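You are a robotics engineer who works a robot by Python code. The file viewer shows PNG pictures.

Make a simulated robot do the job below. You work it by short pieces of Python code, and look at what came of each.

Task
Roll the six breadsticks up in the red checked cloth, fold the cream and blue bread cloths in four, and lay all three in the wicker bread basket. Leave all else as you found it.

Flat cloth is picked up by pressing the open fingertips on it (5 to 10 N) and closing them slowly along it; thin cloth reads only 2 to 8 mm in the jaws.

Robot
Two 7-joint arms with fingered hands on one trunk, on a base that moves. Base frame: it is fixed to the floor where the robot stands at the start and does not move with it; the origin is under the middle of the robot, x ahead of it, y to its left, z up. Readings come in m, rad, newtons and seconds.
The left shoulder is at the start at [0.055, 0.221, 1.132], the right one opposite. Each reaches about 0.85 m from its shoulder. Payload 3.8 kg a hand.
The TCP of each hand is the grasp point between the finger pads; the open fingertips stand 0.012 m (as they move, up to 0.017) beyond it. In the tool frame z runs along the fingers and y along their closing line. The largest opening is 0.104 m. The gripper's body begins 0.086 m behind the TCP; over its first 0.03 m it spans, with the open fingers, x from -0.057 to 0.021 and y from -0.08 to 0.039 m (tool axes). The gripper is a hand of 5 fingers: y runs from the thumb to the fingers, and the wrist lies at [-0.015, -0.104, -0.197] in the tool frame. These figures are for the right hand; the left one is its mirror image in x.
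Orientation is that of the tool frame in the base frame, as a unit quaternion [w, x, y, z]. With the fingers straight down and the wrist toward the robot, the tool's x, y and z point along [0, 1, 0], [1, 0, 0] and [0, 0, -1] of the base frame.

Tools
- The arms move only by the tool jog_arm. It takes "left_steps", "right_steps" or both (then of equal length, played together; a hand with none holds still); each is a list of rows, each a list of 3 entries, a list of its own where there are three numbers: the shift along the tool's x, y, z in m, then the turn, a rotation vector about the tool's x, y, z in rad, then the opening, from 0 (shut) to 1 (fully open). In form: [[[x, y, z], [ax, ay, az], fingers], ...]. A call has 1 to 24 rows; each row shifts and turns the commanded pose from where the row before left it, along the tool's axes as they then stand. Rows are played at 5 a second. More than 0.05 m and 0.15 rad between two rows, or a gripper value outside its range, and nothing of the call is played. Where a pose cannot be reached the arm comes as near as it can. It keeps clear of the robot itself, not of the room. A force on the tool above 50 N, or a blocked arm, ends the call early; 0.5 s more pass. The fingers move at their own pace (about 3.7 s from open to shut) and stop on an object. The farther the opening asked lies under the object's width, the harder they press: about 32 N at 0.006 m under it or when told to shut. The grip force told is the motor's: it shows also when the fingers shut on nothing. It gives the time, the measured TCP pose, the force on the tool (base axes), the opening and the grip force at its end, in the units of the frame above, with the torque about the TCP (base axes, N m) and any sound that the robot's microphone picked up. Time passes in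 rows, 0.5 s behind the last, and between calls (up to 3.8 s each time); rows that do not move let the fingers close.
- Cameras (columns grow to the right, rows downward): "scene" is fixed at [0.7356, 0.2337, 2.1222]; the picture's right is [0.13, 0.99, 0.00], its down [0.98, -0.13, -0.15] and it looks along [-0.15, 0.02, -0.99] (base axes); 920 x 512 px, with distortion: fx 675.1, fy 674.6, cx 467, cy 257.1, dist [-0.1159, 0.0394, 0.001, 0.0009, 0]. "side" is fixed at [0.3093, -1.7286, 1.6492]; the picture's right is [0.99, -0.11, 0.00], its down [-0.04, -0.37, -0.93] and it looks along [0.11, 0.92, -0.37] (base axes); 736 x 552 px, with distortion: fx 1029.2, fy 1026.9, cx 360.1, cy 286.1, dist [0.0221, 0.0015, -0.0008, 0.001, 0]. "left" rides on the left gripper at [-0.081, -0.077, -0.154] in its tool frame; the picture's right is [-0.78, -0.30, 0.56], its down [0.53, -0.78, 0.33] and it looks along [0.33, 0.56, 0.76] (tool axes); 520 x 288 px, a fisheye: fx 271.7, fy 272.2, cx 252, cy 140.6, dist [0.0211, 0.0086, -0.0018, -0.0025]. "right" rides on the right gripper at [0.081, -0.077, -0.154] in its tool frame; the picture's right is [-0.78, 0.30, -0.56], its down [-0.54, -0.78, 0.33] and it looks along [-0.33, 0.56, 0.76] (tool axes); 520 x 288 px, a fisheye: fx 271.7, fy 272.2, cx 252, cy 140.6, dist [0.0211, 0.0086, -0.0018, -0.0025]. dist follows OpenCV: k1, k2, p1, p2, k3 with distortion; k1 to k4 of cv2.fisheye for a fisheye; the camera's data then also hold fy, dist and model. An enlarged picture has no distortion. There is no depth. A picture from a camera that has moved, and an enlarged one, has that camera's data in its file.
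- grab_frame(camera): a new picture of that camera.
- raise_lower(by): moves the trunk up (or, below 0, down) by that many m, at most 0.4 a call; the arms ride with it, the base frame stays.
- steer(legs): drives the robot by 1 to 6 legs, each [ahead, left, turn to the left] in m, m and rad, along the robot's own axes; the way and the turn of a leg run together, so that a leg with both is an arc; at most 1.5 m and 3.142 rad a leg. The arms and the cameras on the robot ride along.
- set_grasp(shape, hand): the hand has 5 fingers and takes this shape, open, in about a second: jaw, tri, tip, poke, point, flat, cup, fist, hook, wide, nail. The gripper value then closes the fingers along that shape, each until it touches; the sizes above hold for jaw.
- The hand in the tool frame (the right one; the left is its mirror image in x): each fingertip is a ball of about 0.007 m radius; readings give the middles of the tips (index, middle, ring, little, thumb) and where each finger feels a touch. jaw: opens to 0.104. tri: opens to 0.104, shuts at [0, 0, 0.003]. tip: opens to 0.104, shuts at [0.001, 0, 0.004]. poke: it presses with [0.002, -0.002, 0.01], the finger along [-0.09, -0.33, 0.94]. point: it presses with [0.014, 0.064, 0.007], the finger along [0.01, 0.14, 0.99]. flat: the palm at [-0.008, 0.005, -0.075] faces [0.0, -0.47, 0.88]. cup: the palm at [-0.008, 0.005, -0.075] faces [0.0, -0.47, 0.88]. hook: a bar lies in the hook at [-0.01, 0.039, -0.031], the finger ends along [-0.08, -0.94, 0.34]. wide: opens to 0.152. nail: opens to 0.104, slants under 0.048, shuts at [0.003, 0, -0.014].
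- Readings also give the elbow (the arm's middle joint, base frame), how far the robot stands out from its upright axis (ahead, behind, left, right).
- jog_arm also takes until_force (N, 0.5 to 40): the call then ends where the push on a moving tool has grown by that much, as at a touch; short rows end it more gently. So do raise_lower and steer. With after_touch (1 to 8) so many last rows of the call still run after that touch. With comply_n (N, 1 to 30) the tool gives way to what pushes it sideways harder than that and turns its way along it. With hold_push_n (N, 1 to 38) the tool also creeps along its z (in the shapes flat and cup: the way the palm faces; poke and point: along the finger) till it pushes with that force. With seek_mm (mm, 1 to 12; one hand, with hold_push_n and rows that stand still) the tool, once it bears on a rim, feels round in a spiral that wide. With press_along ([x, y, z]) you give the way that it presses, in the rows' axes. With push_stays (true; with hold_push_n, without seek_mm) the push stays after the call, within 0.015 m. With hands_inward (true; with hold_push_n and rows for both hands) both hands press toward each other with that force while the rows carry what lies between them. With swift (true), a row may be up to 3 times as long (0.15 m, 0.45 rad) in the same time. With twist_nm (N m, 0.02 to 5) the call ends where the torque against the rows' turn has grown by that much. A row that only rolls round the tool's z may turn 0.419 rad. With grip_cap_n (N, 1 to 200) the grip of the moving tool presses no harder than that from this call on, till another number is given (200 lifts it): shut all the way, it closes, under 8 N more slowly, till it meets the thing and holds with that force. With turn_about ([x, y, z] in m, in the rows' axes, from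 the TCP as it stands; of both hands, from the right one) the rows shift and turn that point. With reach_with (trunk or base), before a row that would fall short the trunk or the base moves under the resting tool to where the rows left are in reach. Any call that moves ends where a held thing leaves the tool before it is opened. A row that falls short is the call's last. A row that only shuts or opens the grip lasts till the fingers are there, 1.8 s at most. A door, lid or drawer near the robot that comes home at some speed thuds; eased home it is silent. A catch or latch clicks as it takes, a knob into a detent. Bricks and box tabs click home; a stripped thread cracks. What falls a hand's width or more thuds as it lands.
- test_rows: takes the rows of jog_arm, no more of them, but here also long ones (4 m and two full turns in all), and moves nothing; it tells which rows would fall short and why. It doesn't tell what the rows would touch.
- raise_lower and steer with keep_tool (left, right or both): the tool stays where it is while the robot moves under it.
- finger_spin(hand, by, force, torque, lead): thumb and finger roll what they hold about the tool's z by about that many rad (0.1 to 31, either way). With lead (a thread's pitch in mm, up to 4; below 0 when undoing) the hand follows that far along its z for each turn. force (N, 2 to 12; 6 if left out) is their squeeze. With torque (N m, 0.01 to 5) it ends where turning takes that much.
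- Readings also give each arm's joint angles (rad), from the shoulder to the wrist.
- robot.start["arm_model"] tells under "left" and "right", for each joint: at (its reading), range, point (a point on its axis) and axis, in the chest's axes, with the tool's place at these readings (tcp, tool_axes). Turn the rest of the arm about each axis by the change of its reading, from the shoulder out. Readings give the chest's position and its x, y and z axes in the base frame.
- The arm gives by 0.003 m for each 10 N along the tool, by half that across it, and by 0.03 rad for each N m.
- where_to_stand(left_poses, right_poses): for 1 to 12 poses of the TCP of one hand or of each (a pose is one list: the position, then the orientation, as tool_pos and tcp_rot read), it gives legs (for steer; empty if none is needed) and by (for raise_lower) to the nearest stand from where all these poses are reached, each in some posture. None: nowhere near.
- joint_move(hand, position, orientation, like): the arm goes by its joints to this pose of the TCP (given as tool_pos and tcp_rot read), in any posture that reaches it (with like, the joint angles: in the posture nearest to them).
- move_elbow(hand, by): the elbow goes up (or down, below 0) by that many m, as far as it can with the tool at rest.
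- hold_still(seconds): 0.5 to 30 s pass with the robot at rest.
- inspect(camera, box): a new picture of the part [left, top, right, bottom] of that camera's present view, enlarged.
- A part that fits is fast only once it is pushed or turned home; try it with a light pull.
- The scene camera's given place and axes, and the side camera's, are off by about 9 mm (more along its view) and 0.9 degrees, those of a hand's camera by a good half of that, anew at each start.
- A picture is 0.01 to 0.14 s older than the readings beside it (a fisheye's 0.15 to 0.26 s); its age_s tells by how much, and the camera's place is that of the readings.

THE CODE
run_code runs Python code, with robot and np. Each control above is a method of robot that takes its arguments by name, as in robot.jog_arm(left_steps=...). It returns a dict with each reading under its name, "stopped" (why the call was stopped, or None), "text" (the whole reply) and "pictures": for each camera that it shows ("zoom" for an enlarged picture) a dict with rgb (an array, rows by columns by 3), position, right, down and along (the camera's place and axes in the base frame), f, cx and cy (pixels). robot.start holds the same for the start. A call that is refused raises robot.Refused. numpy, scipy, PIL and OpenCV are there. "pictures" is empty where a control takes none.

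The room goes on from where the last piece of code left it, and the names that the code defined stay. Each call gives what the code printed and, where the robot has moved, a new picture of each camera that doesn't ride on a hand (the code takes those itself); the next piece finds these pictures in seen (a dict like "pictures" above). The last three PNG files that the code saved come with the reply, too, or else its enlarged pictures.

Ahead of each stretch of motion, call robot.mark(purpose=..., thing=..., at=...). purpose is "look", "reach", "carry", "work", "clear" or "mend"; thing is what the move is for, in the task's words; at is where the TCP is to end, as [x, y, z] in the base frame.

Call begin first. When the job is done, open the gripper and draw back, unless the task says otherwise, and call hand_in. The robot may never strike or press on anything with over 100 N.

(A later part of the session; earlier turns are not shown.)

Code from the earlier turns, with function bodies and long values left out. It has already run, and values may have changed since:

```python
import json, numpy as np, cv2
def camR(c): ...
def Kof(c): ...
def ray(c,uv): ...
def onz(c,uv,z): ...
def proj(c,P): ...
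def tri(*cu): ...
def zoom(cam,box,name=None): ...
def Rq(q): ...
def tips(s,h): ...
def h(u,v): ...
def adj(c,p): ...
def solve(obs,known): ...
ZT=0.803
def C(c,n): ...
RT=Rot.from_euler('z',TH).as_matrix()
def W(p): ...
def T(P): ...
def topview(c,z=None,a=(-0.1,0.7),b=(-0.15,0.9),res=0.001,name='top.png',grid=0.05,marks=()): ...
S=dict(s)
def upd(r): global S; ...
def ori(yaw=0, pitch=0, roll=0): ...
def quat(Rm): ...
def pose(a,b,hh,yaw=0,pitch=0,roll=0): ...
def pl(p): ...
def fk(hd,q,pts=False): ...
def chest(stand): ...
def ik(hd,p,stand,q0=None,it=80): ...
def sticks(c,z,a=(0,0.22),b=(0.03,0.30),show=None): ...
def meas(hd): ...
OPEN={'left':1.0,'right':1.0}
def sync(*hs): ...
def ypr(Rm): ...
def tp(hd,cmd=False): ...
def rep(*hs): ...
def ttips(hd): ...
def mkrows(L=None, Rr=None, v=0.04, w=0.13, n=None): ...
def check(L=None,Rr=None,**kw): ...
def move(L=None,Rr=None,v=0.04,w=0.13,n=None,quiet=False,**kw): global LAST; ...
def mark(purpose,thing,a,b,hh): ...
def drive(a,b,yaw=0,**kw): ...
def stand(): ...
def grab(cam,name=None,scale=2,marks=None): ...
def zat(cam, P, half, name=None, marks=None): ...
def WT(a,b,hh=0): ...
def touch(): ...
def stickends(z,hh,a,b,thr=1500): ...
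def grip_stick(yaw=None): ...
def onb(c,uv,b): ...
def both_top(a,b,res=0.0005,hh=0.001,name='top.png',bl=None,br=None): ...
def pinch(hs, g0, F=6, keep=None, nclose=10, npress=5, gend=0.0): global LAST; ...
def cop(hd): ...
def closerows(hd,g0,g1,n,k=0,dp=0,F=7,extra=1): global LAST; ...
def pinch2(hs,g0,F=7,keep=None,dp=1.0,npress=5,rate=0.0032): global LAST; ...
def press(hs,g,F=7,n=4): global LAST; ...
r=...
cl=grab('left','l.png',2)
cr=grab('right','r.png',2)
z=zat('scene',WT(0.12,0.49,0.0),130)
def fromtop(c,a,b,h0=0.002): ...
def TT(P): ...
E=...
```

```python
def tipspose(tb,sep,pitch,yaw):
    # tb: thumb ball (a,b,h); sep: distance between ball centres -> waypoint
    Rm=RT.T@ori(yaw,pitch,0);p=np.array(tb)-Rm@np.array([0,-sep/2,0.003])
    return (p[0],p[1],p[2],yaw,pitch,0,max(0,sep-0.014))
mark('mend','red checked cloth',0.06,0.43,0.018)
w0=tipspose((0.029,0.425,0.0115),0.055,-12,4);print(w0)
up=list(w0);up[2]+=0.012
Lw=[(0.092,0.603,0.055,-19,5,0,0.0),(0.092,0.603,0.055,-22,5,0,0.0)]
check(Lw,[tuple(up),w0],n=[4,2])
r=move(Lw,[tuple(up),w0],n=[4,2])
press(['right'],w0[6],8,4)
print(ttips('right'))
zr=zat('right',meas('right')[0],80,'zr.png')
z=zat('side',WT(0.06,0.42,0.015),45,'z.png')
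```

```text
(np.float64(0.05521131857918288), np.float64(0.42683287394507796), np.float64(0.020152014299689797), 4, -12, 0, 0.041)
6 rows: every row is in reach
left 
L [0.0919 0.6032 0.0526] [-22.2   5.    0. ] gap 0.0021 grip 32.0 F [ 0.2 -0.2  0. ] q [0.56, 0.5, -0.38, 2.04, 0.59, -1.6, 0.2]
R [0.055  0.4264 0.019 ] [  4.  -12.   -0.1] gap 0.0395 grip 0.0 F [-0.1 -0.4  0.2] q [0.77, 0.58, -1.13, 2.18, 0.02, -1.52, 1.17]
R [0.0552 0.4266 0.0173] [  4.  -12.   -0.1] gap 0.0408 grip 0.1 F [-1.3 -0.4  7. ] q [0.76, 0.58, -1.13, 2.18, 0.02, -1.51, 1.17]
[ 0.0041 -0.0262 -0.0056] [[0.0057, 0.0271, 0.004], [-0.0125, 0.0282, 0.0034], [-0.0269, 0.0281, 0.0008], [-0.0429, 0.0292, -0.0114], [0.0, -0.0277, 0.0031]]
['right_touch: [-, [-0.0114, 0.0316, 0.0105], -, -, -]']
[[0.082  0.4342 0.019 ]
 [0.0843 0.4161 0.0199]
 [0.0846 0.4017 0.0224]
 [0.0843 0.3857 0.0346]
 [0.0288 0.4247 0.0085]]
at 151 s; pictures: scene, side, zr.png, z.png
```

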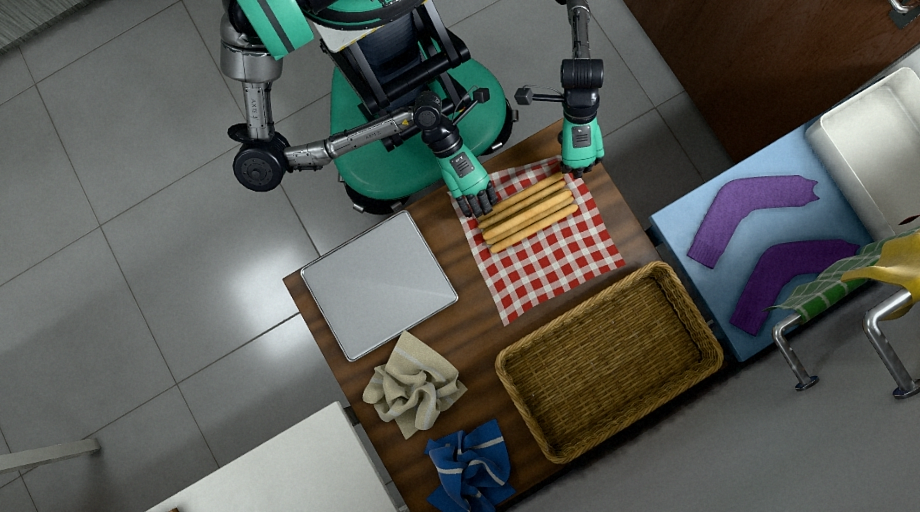

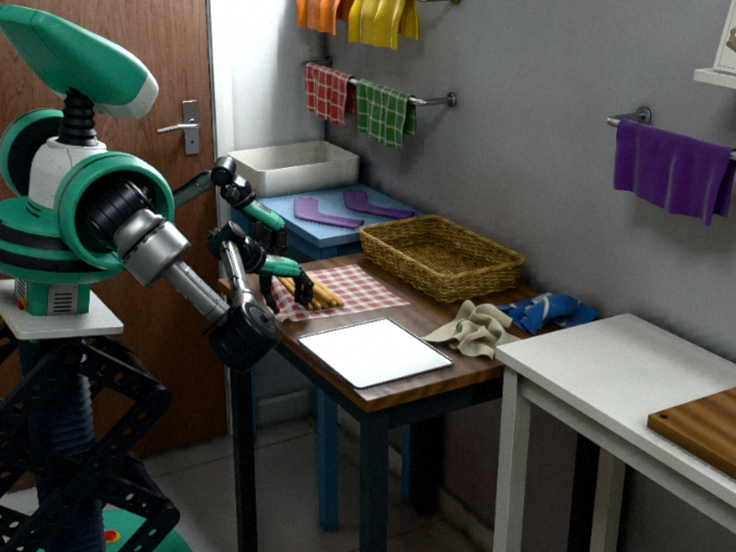

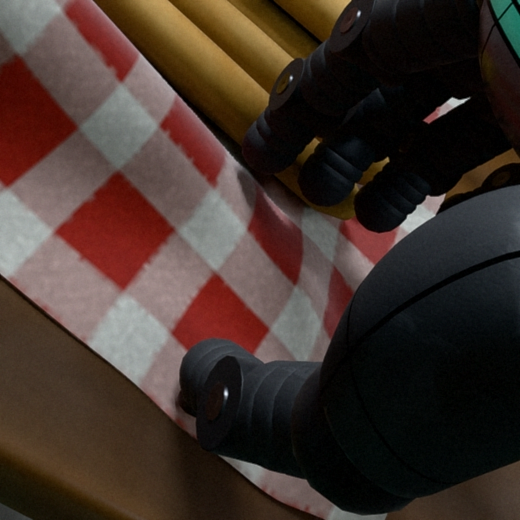

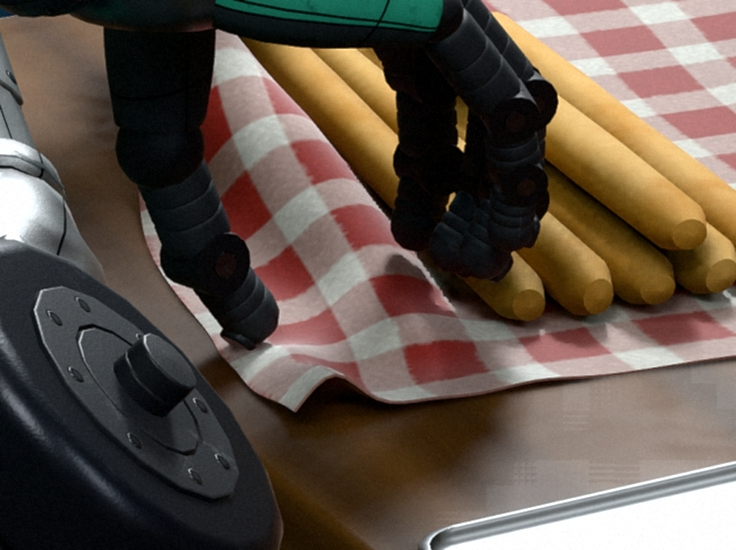

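```python
w1=tipspose((0.051,0.426,0.0085),0.035,-22,4)
wa=[tipspose((0.029+0.022*i/4,0.425+0.001*i/4,0.0085),0.055-0.02*i/4,-12-10*(i/4)**1.2,4) for i in range(1,5)]
def fine(ws,k):
    # split waypoints into single rows with evenly changing opening
    out=[];prev=None
    for w in ws:
        if prev is None: prev=np.r_[tp('right',1),OPEN['right']*0.104]
        w=np.array(w,float)
        out+=[tuple(prev+(w-prev)*j/k) for j in range(1,k+1)];prev=w
    return out
r=move(Rr=fine(wa,2),hold_push_n=8);print(cop('right'),S['right_fingertips']);touch();print(ttips('right'))
zr=zat('right',meas('right')[0],80,'zr.png')
z=zat('side',WT(0.06,0.42,0.015),45,'z.png')
```

```text
R [0.0689 0.4267 0.0097] [  4.  -21.6   0.1] gap 0.0148 grip 4.9 F [-0.3 -0.2  0.2] q [0.72, 0.61, -1.19, 2.16, -0.21, -1.4, 1.25]
[0.0534 0.0254 0.0101] [[0.0062, 0.0123, 0.0031], [-0.0115, 0.0131, 0.0013], [-0.0269, 0.0116, 0.0021], [-0.0432, 0.0144, -0.0117], [0.0027, -0.0019, -0.0015]]
[]
[[0.081  0.4338 0.0113]
 [0.0824 0.4161 0.0133]
 [0.0823 0.4007 0.012 ]
 [0.081  0.3842 0.0258]
 [0.0664 0.4293 0.0104]]
at 155 s; pictures: scene, side, zr.png, z.png
```

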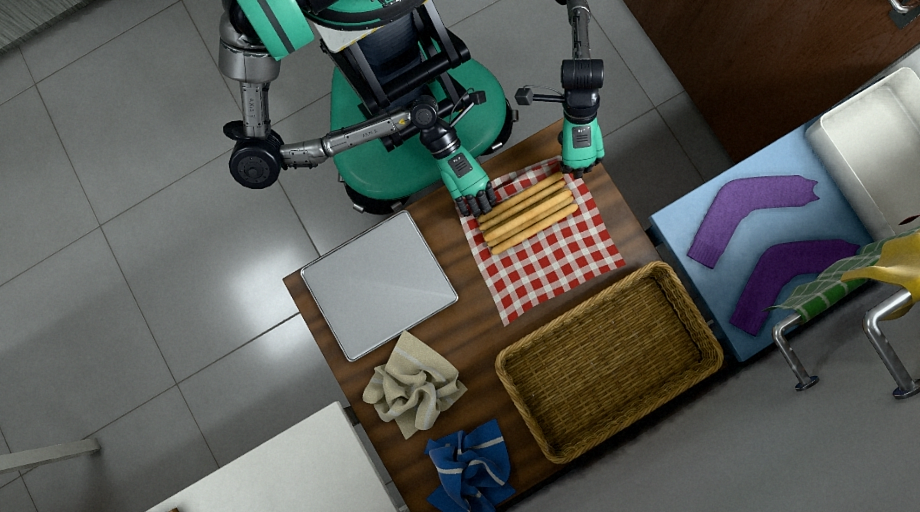

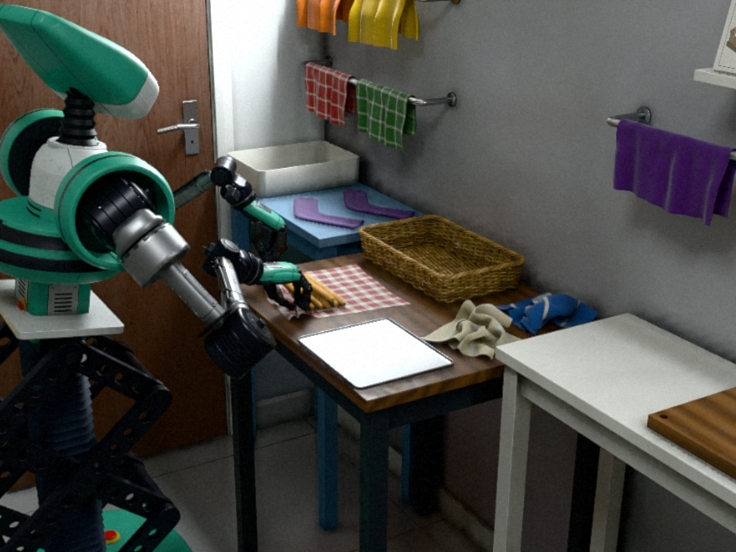

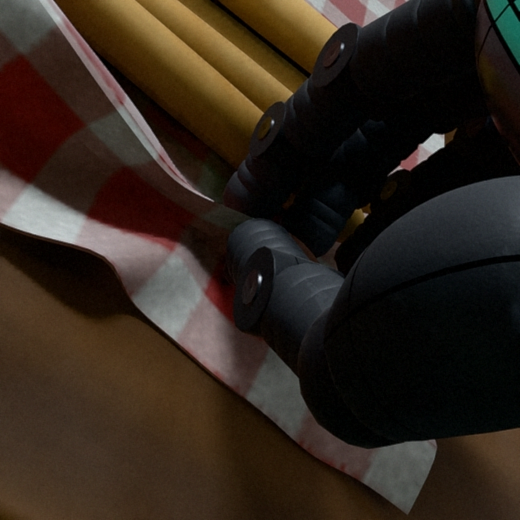

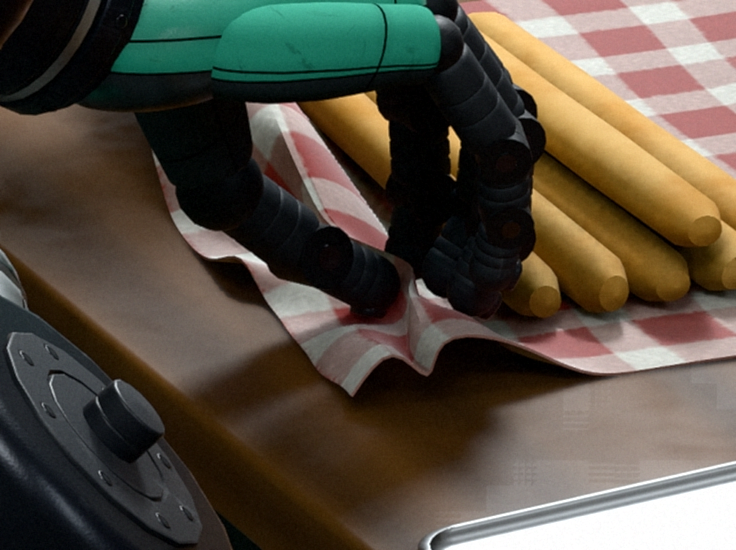

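```python
p=tp('right',1)
r=move(Rr=[(*p,0.0)],n=[3]);print(S['right_fingertips'])
mark('work','red checked cloth',0.075,0.43,0.04)
if S['right_finger_force']>20:
    r=move(Rr=[(0.072,0.426,0.038,3,-8,0,0.0)],n=[5]);print(S['right_fingertips'])
cl=grab('left','l.png',2);cr=grab('right','r.png',2)
z=zat('side',WT(0.08,0.45,0.03),60,'z.png')
```

```text
R [0.0686 0.4281 0.0123] [  4.2 -22.1   0.5] gap 0.0 grip 31.9 F [0.7 2.6 5.8] q [0.72, 0.61, -1.19, 2.16, -0.22, -1.4, 1.26]
[[0.0073, 0.0035, 0.0052], [-0.0127, 0.0046, 0.0053], [-0.028, -0.0016, 0.0008], [-0.0431, 0.0026, -0.012], [-0.0009, -0.0032, 0.0012]]
R [0.0718 0.4263 0.0376] [ 3.  -8.2 -0.2] gap 0.0 grip 31.9 F [ 0.8  1.5 -0.1] q [0.81, 0.52, -1.05, 2.13, 0.14, -1.58, 1.09]
[[0.0073, 0.0049, 0.0045], [-0.0122, 0.0041, 0.0056], [-0.0286, -0.0009, 0.0002], [-0.0431, 0.0026, -0.012], [-0.0009, -0.0022, 0.0011]]
at 160 s; pictures: scene, side, l.png, r.png, z.png
```

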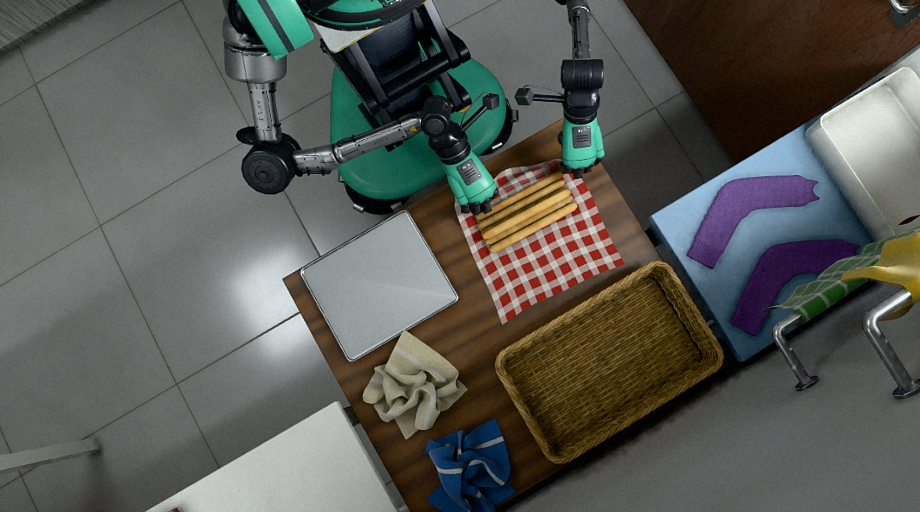

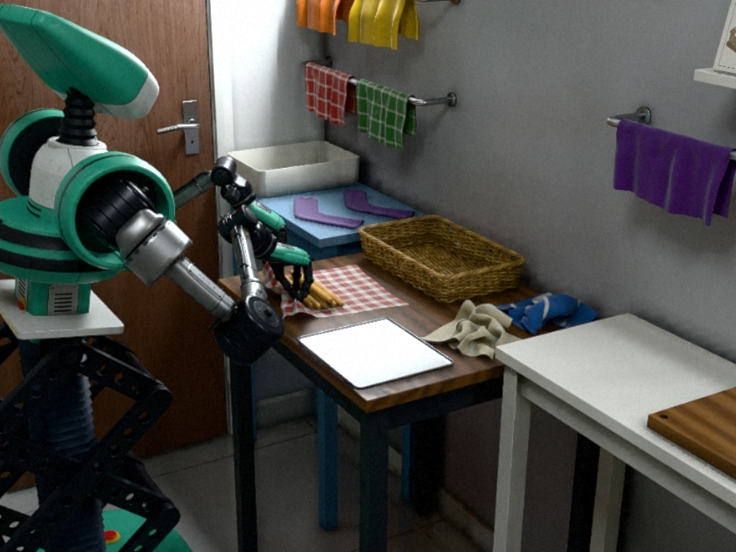

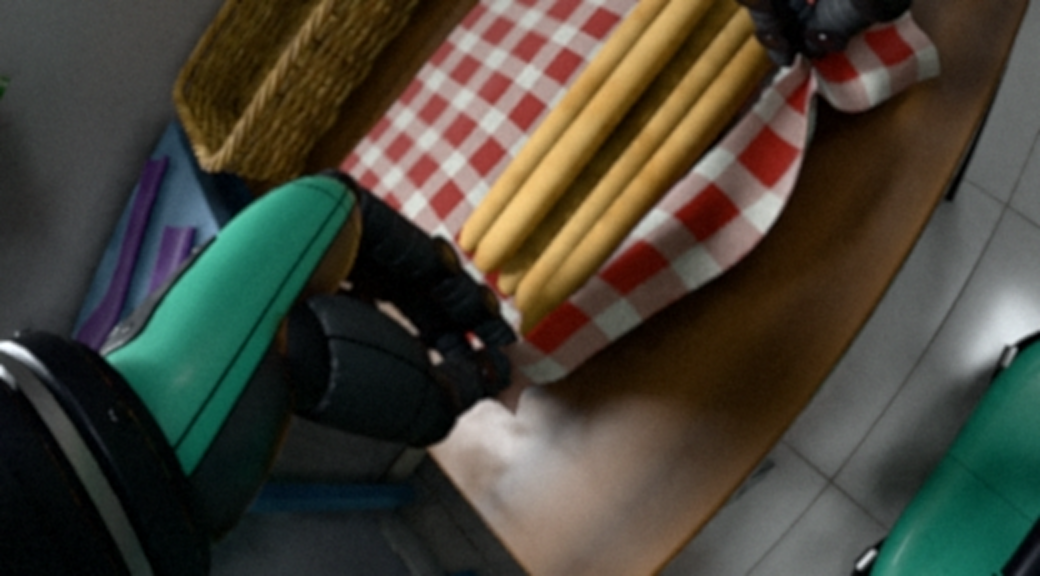

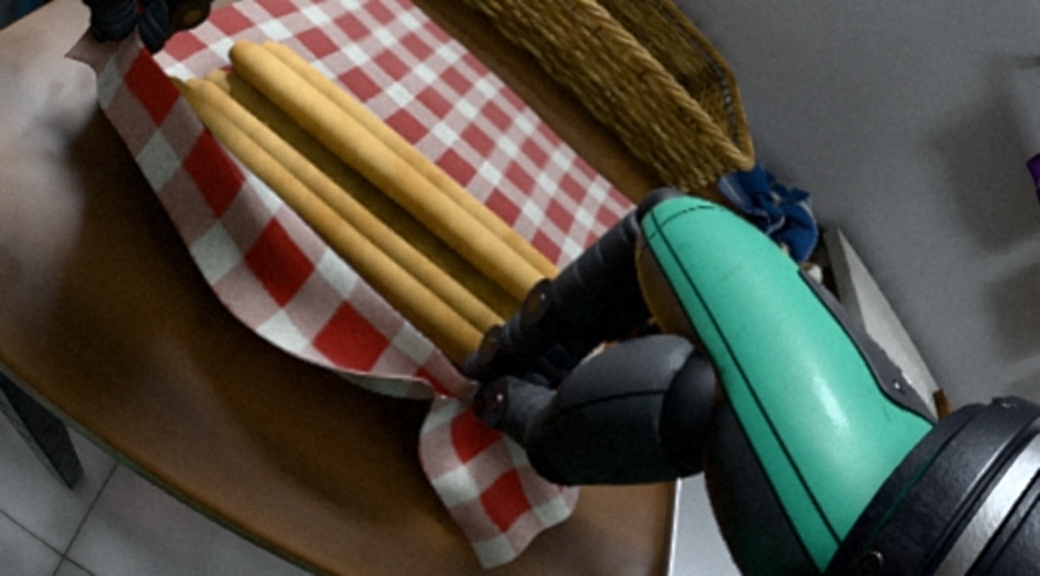

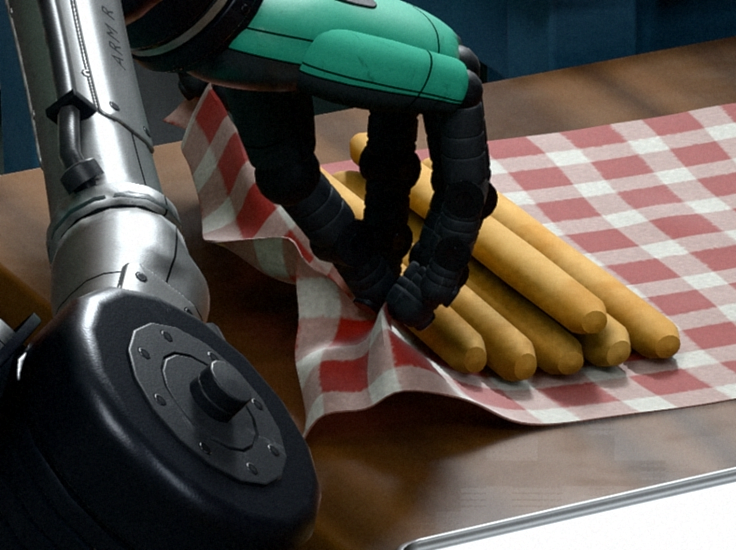

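```python
mark('work','red checked cloth',0.13,0.51,0.075)
Lw=[(0.096,0.600,0.06,-20,8,0,0.0),(0.108,0.599,0.072,-18,16,0,0.0),(0.130,0.598,0.08,-16,26,0,0.0)]
Rw=[(0.080,0.427,0.055,5,3,0,0.0),(0.096,0.427,0.07,7,15,0,0.0),(0.118,0.426,0.078,8,26,0,0.0)]
check(Lw,Rw,n=[4,4,5])
r=move(Lw,Rw,n=[4,4,5])
cl=grab('left','l.png',2);cr=grab('right','r.png',2)
z=zat('side',WT(0.12,0.45,0.04),70,'z.png')
```

```text
13 rows: every row is in reach
left 
L [0.1296 0.5976 0.0772] [-16.2  26.    0.1] gap 0.0021 grip 32.1 F [ 0.4 -0.6  0.3] q [0.95, 0.31, -0.5, 1.56, 0.61, -1.93, 0.24]
R [0.1174 0.4259 0.0777] [ 8.  25.7 -0.2] gap 0.0 grip 31.5 F [-0.1  0.4 -0.2] q [1.13, 0.25, -0.85, 1.52, 0.75, -1.85, 0.72]
at 164 s; pictures: scene, side, l.png, r.png, z.png
```

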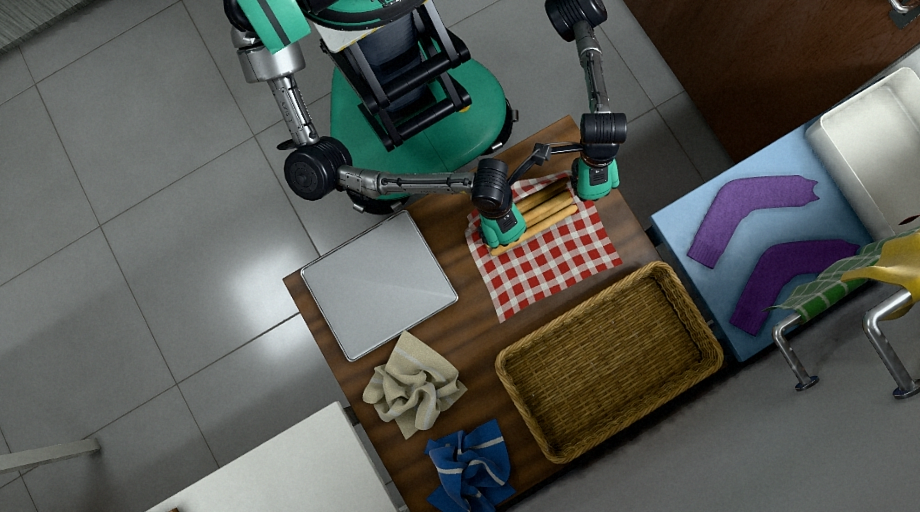

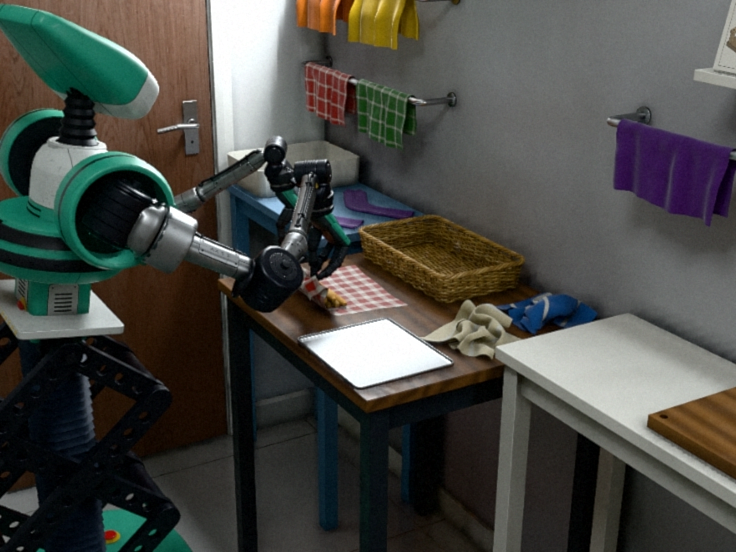

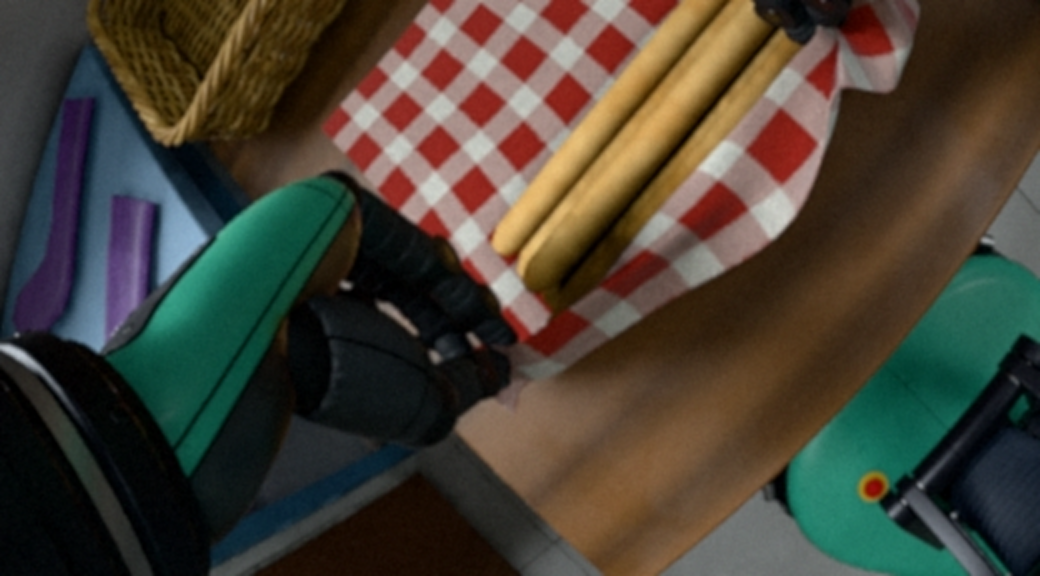

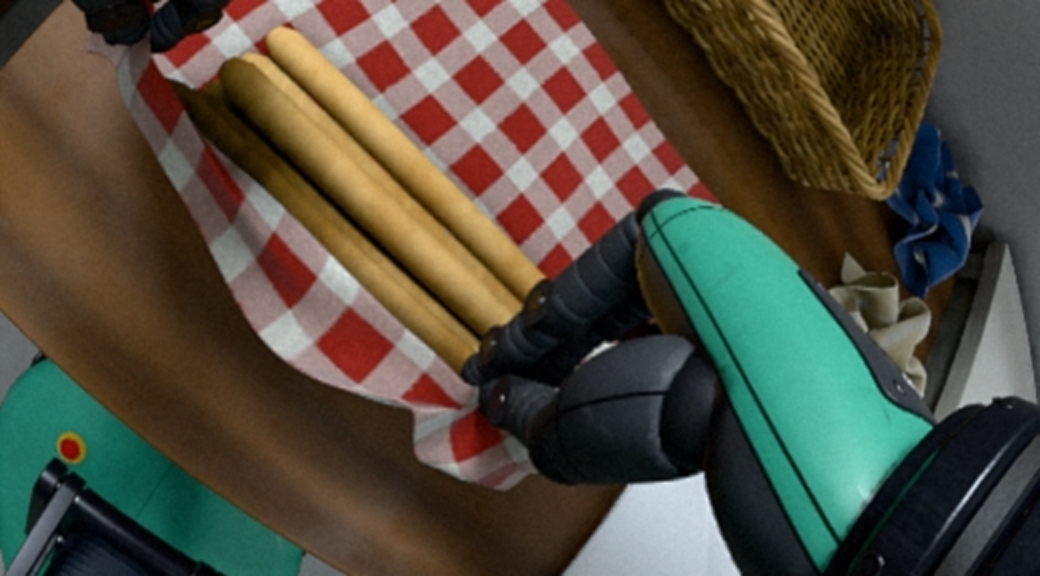

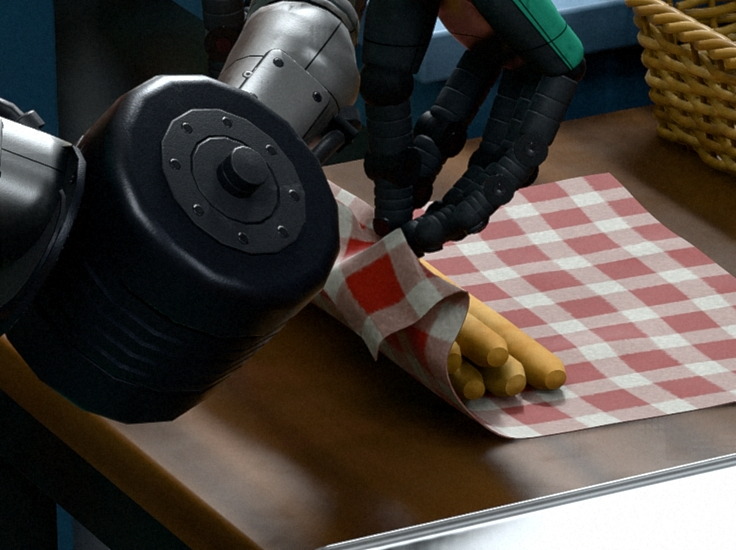

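```python
mark('work','red checked cloth',0.18,0.51,0.05)
Lw=[(0.145,0.598,0.076,-10,30,-8,0.0),(0.168,0.597,0.066,-6,35,-12,0.0),(0.186,0.596,0.054,-4,38,-12,0.0)]
Rw=[(0.133,0.426,0.074,4,30,8,0.0),(0.156,0.425,0.063,0,35,12,0.0),(0.174,0.424,0.051,-3,38,12,0.0)]
check(Lw,Rw,n=[3,4,4])
r=move(Lw,Rw,n=[3,4,4])
cl=grab('left','l.png',2);cr=grab('right','r.png',2)
z=zat('side',WT(0.15,0.45,0.04),60,'z.png')
```

```text
11 rows: every row is in reach
left 
L [0.1848 0.5955 0.0507] [ -4.   38.1 -12.1] gap 0.0021 grip 31.6 F [-0.3 -0.7 -0.2] q [1.22, 0.22, -0.57, 0.89, 0.83, -1.77, 0.25]
R [0.1735 0.4238 0.0531] [-2.8 37.7 12.2] gap 0.0 grip 31.8 F [ 0.7 -0.1  3.5] q [1.26, 0.18, -0.85, 0.99, 1.01, -1.66, 0.65]
at 167 s; pictures: scene, side, l.png, r.png, z.png
```

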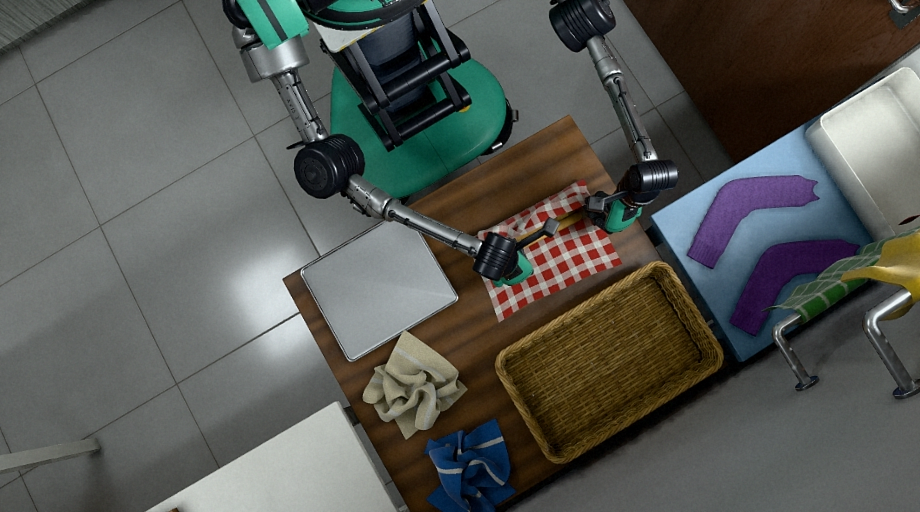

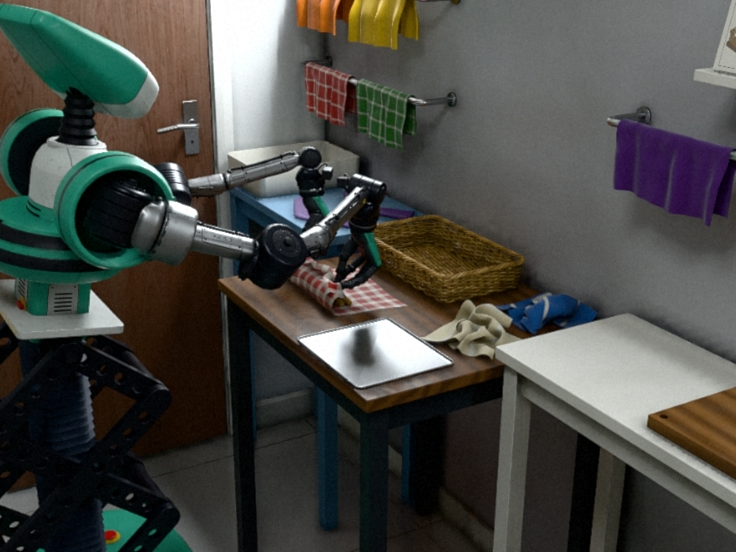

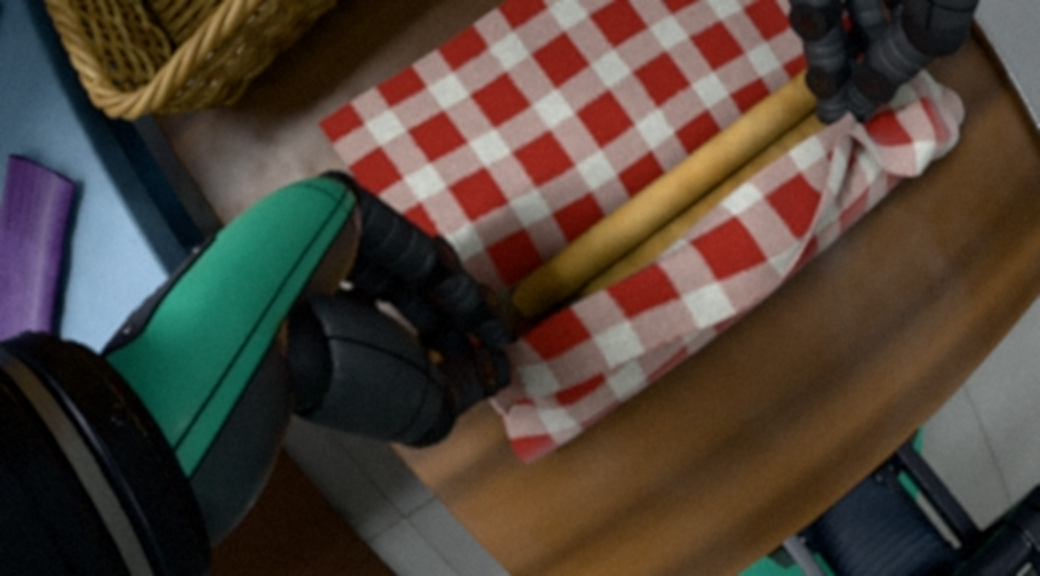

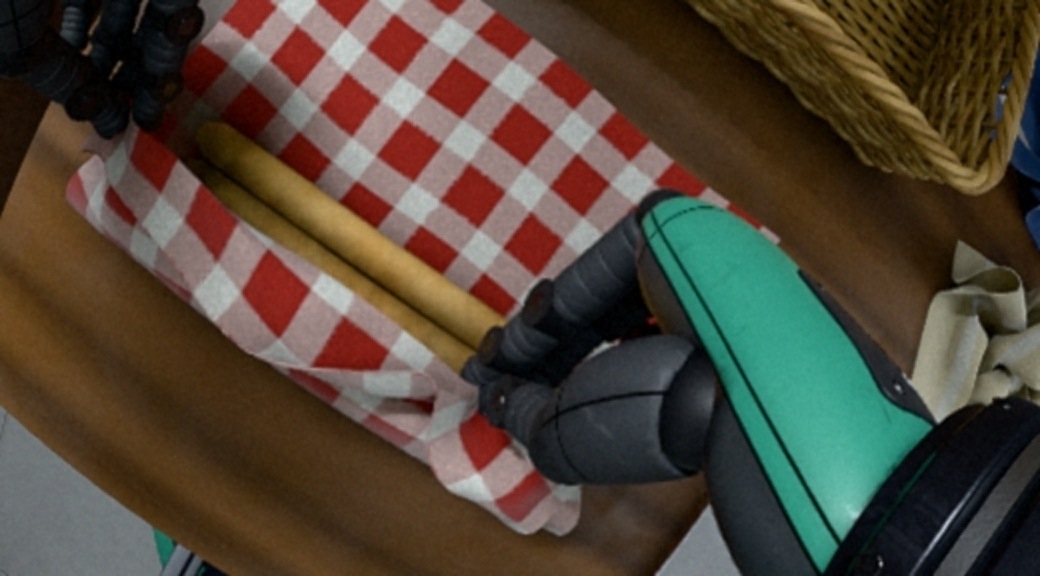

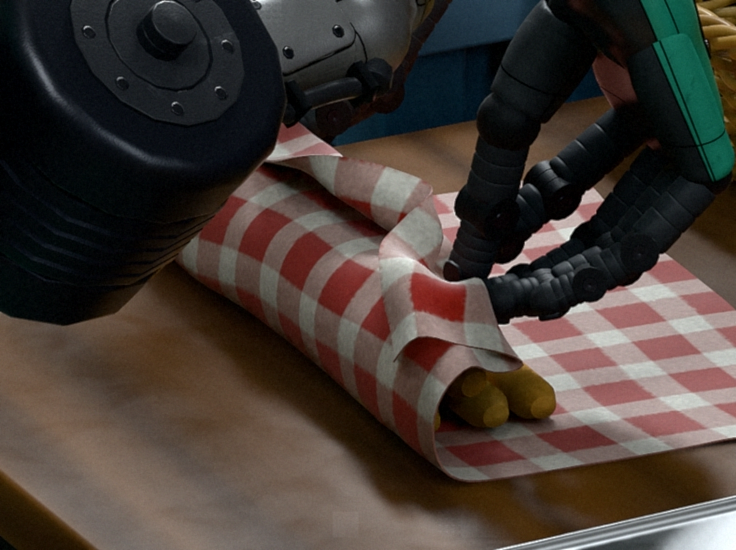

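```python
touch();print(cop('right'),ttips('right'),ttips('left'))
for uv in [(545,403),(495,415),(478,383),(440,420)]: print(onb(z,uv,0.39))
print(onb(z,(500,362),0.36),onb(z,(436,420),0.36),onb(z,(470,370),0.36))
z2=zat('scene',WT(0.17,0.49,0.0),130)
topview(z2,ZT+0.03,(0.05,0.35),(0.3,0.7),0.0005)
zr=zoom('right',[20,30,320,288],'zr.png')
```

```text
[]
[0. 0. 0.] [[0.1738 0.432  0.0487]
 [0.1737 0.4144 0.0419]
 [0.1713 0.3958 0.0474]
 [0.1808 0.3796 0.0517]
 [0.1723 0.4218 0.0529]] [[0.1886 0.5879 0.0436]
 [0.1892 0.605  0.0434]
 [0.1892 0.6214 0.0425]
 [0.1994 0.637  0.0483]
 [0.1832 0.5971 0.0524]]
[0.1853 0.39   0.0071]
[0.1652 0.39   0.0067]
[0.1586 0.39   0.0202]
[0.1434 0.39   0.0094]
[0.1507 0.36   0.0402] [0.1256 0.36   0.0239] [0.139  0.36   0.0396]
at 171 s; pictures: top.png, zr.png
```

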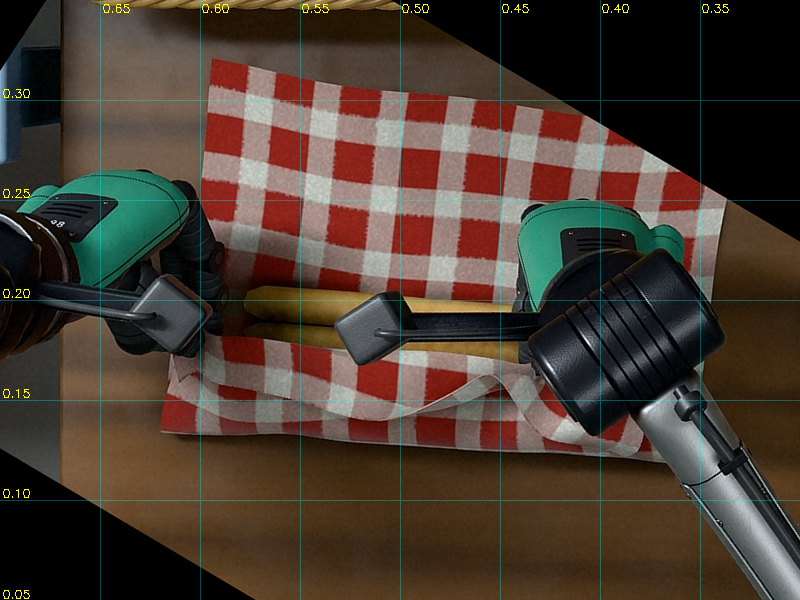

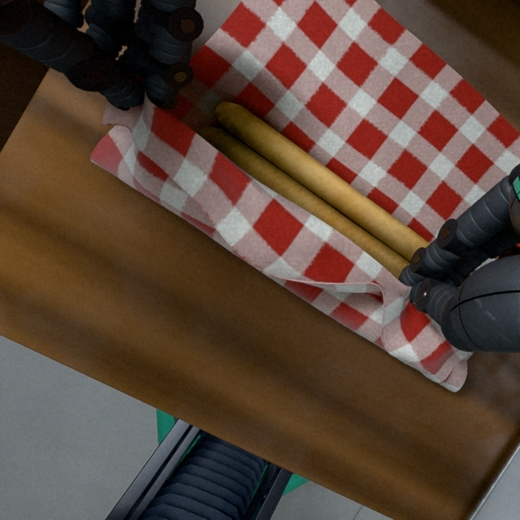

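```python
mark('work','red checked cloth',0.2,0.51,0.042)
Lw=[(0.198,0.594,0.051,-4,38,-12,0.0),(0.208,0.593,0.044,-4,38,-12,0.0)]
Rw=[(0.186,0.423,0.05,-3,38,12,0.0),(0.197,0.422,0.042,-3,38,12,0.0)]
r=move(Lw,Rw,n=[3,3])
z=zat('side',WT(0.17,0.45,0.04),60,'z.png')
cl=grab('left','l.png',2);cr=grab('right','r.png',2)
```

```text
L [0.2076 0.593  0.0409] [ -3.9  38.1 -12.1] gap 0.0021 grip 31.9 F [-0.2 -0.2  0.3] q [1.35, 0.16, -0.66, 0.62, 0.88, -1.66, 0.16]
R [0.196  0.4214 0.0423] [-2.9 37.7 12.1] gap 0.0 grip 32.4 F [-0.3 -0.1  0. ] q [1.32, 0.11, -0.85, 0.78, 1.0, -1.6, 0.55]
at 174 s; pictures: scene, side, z.png, l.png, r.png
```

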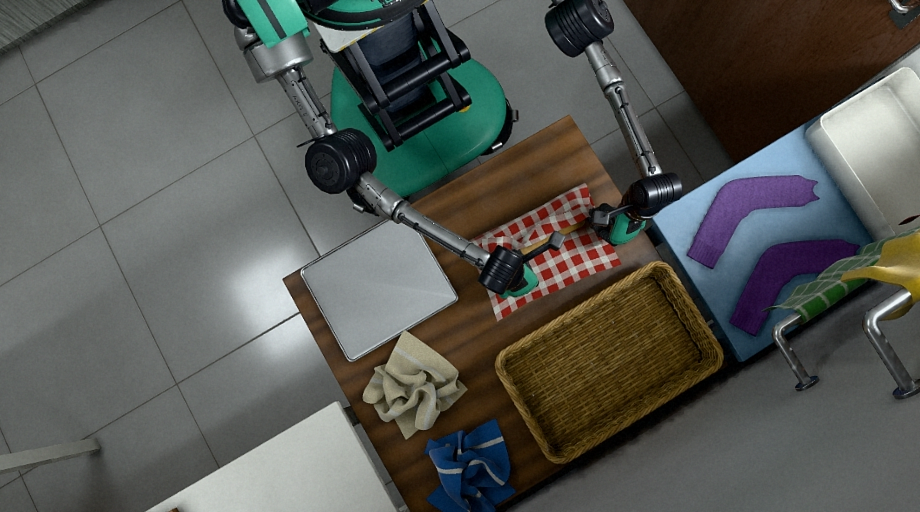

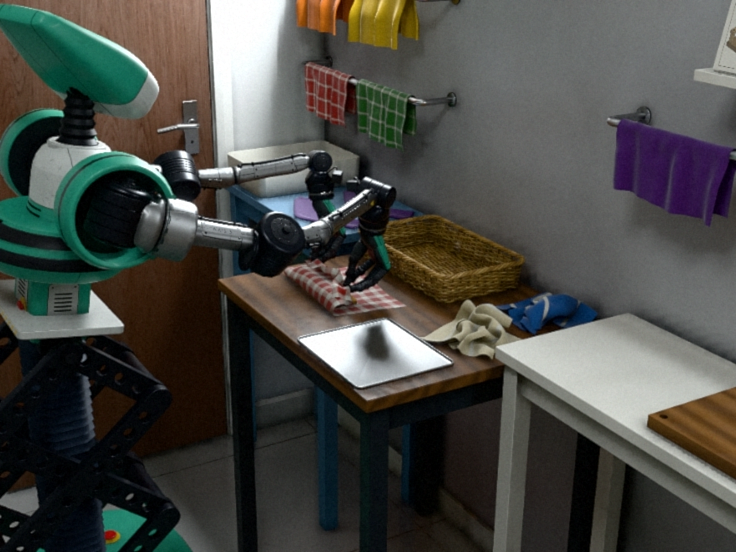

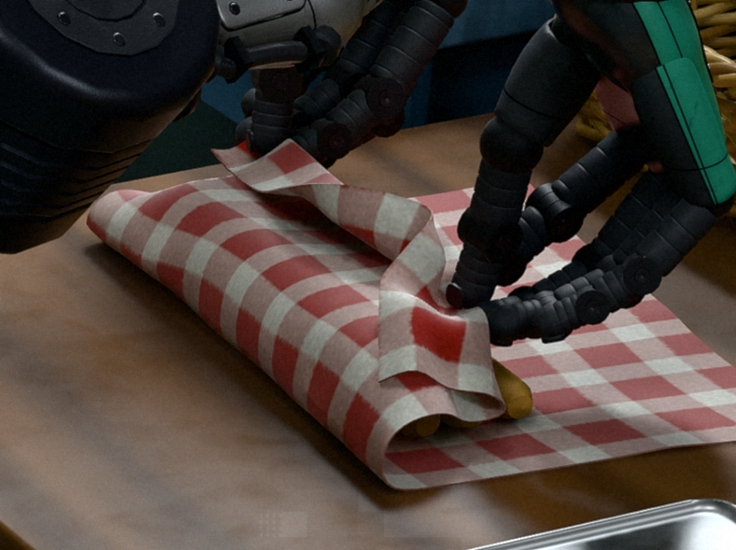

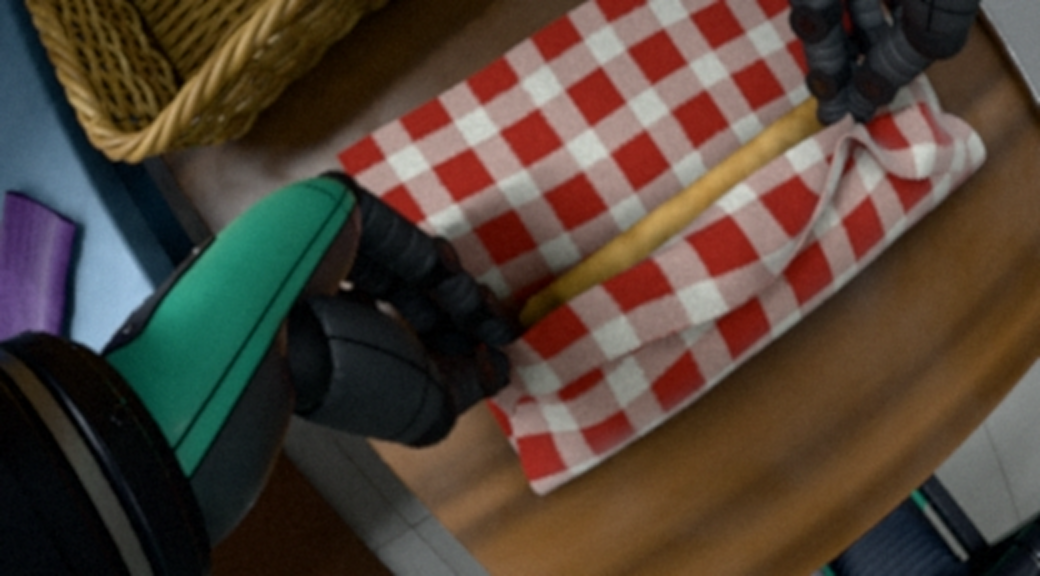

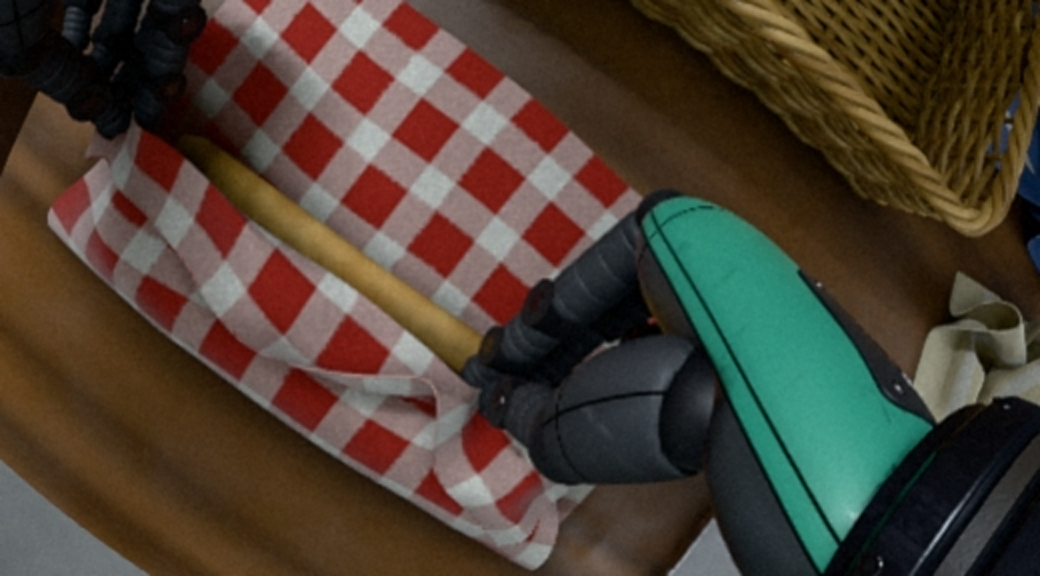

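```python
mark('clear','red checked cloth',0.2,0.51,0.1)
Lw=[(0.210,0.593,0.05,-4,38,-12,0.026),(0.224,0.598,0.068,-4,32,-12,0.04),(0.21,0.61,0.10,-8,10,-10,0.06)]
Rw=[(0.199,0.422,0.048,-3,38,12,0.026),(0.213,0.418,0.066,-3,32,12,0.04),(0.20,0.39,0.10,4,10,10,0.06)]
check(Lw,Rw,n=[4,3,4])
r=move(Lw,Rw,n=[4,3,4])
z=zat('side',WT(0.17,0.45,0.04),60,'z.png')
cl=grab('left','l.png',2);cr=grab('right','r.png',2)
```

```text
11 rows: every row is in reach
left 
L [0.2087 0.6097 0.0976] [-8.2  9.8 -9.9] gap 0.059 grip 0.1 F [ 0.2 -0.1  0.4] q [1.03, 0.46, -0.56, 1.47, 0.8, -1.52, 0.38]
R [0.1985 0.3898 0.1001] [ 3.9  9.7 10.1] gap 0.058 grip 0.0 F [-0.3  0.1  0. ] q [1.16, 0.44, -0.84, 1.52, 0.8, -1.48, 0.74]
at 177 s; pictures: scene, side, z.png, l.png, r.png
```

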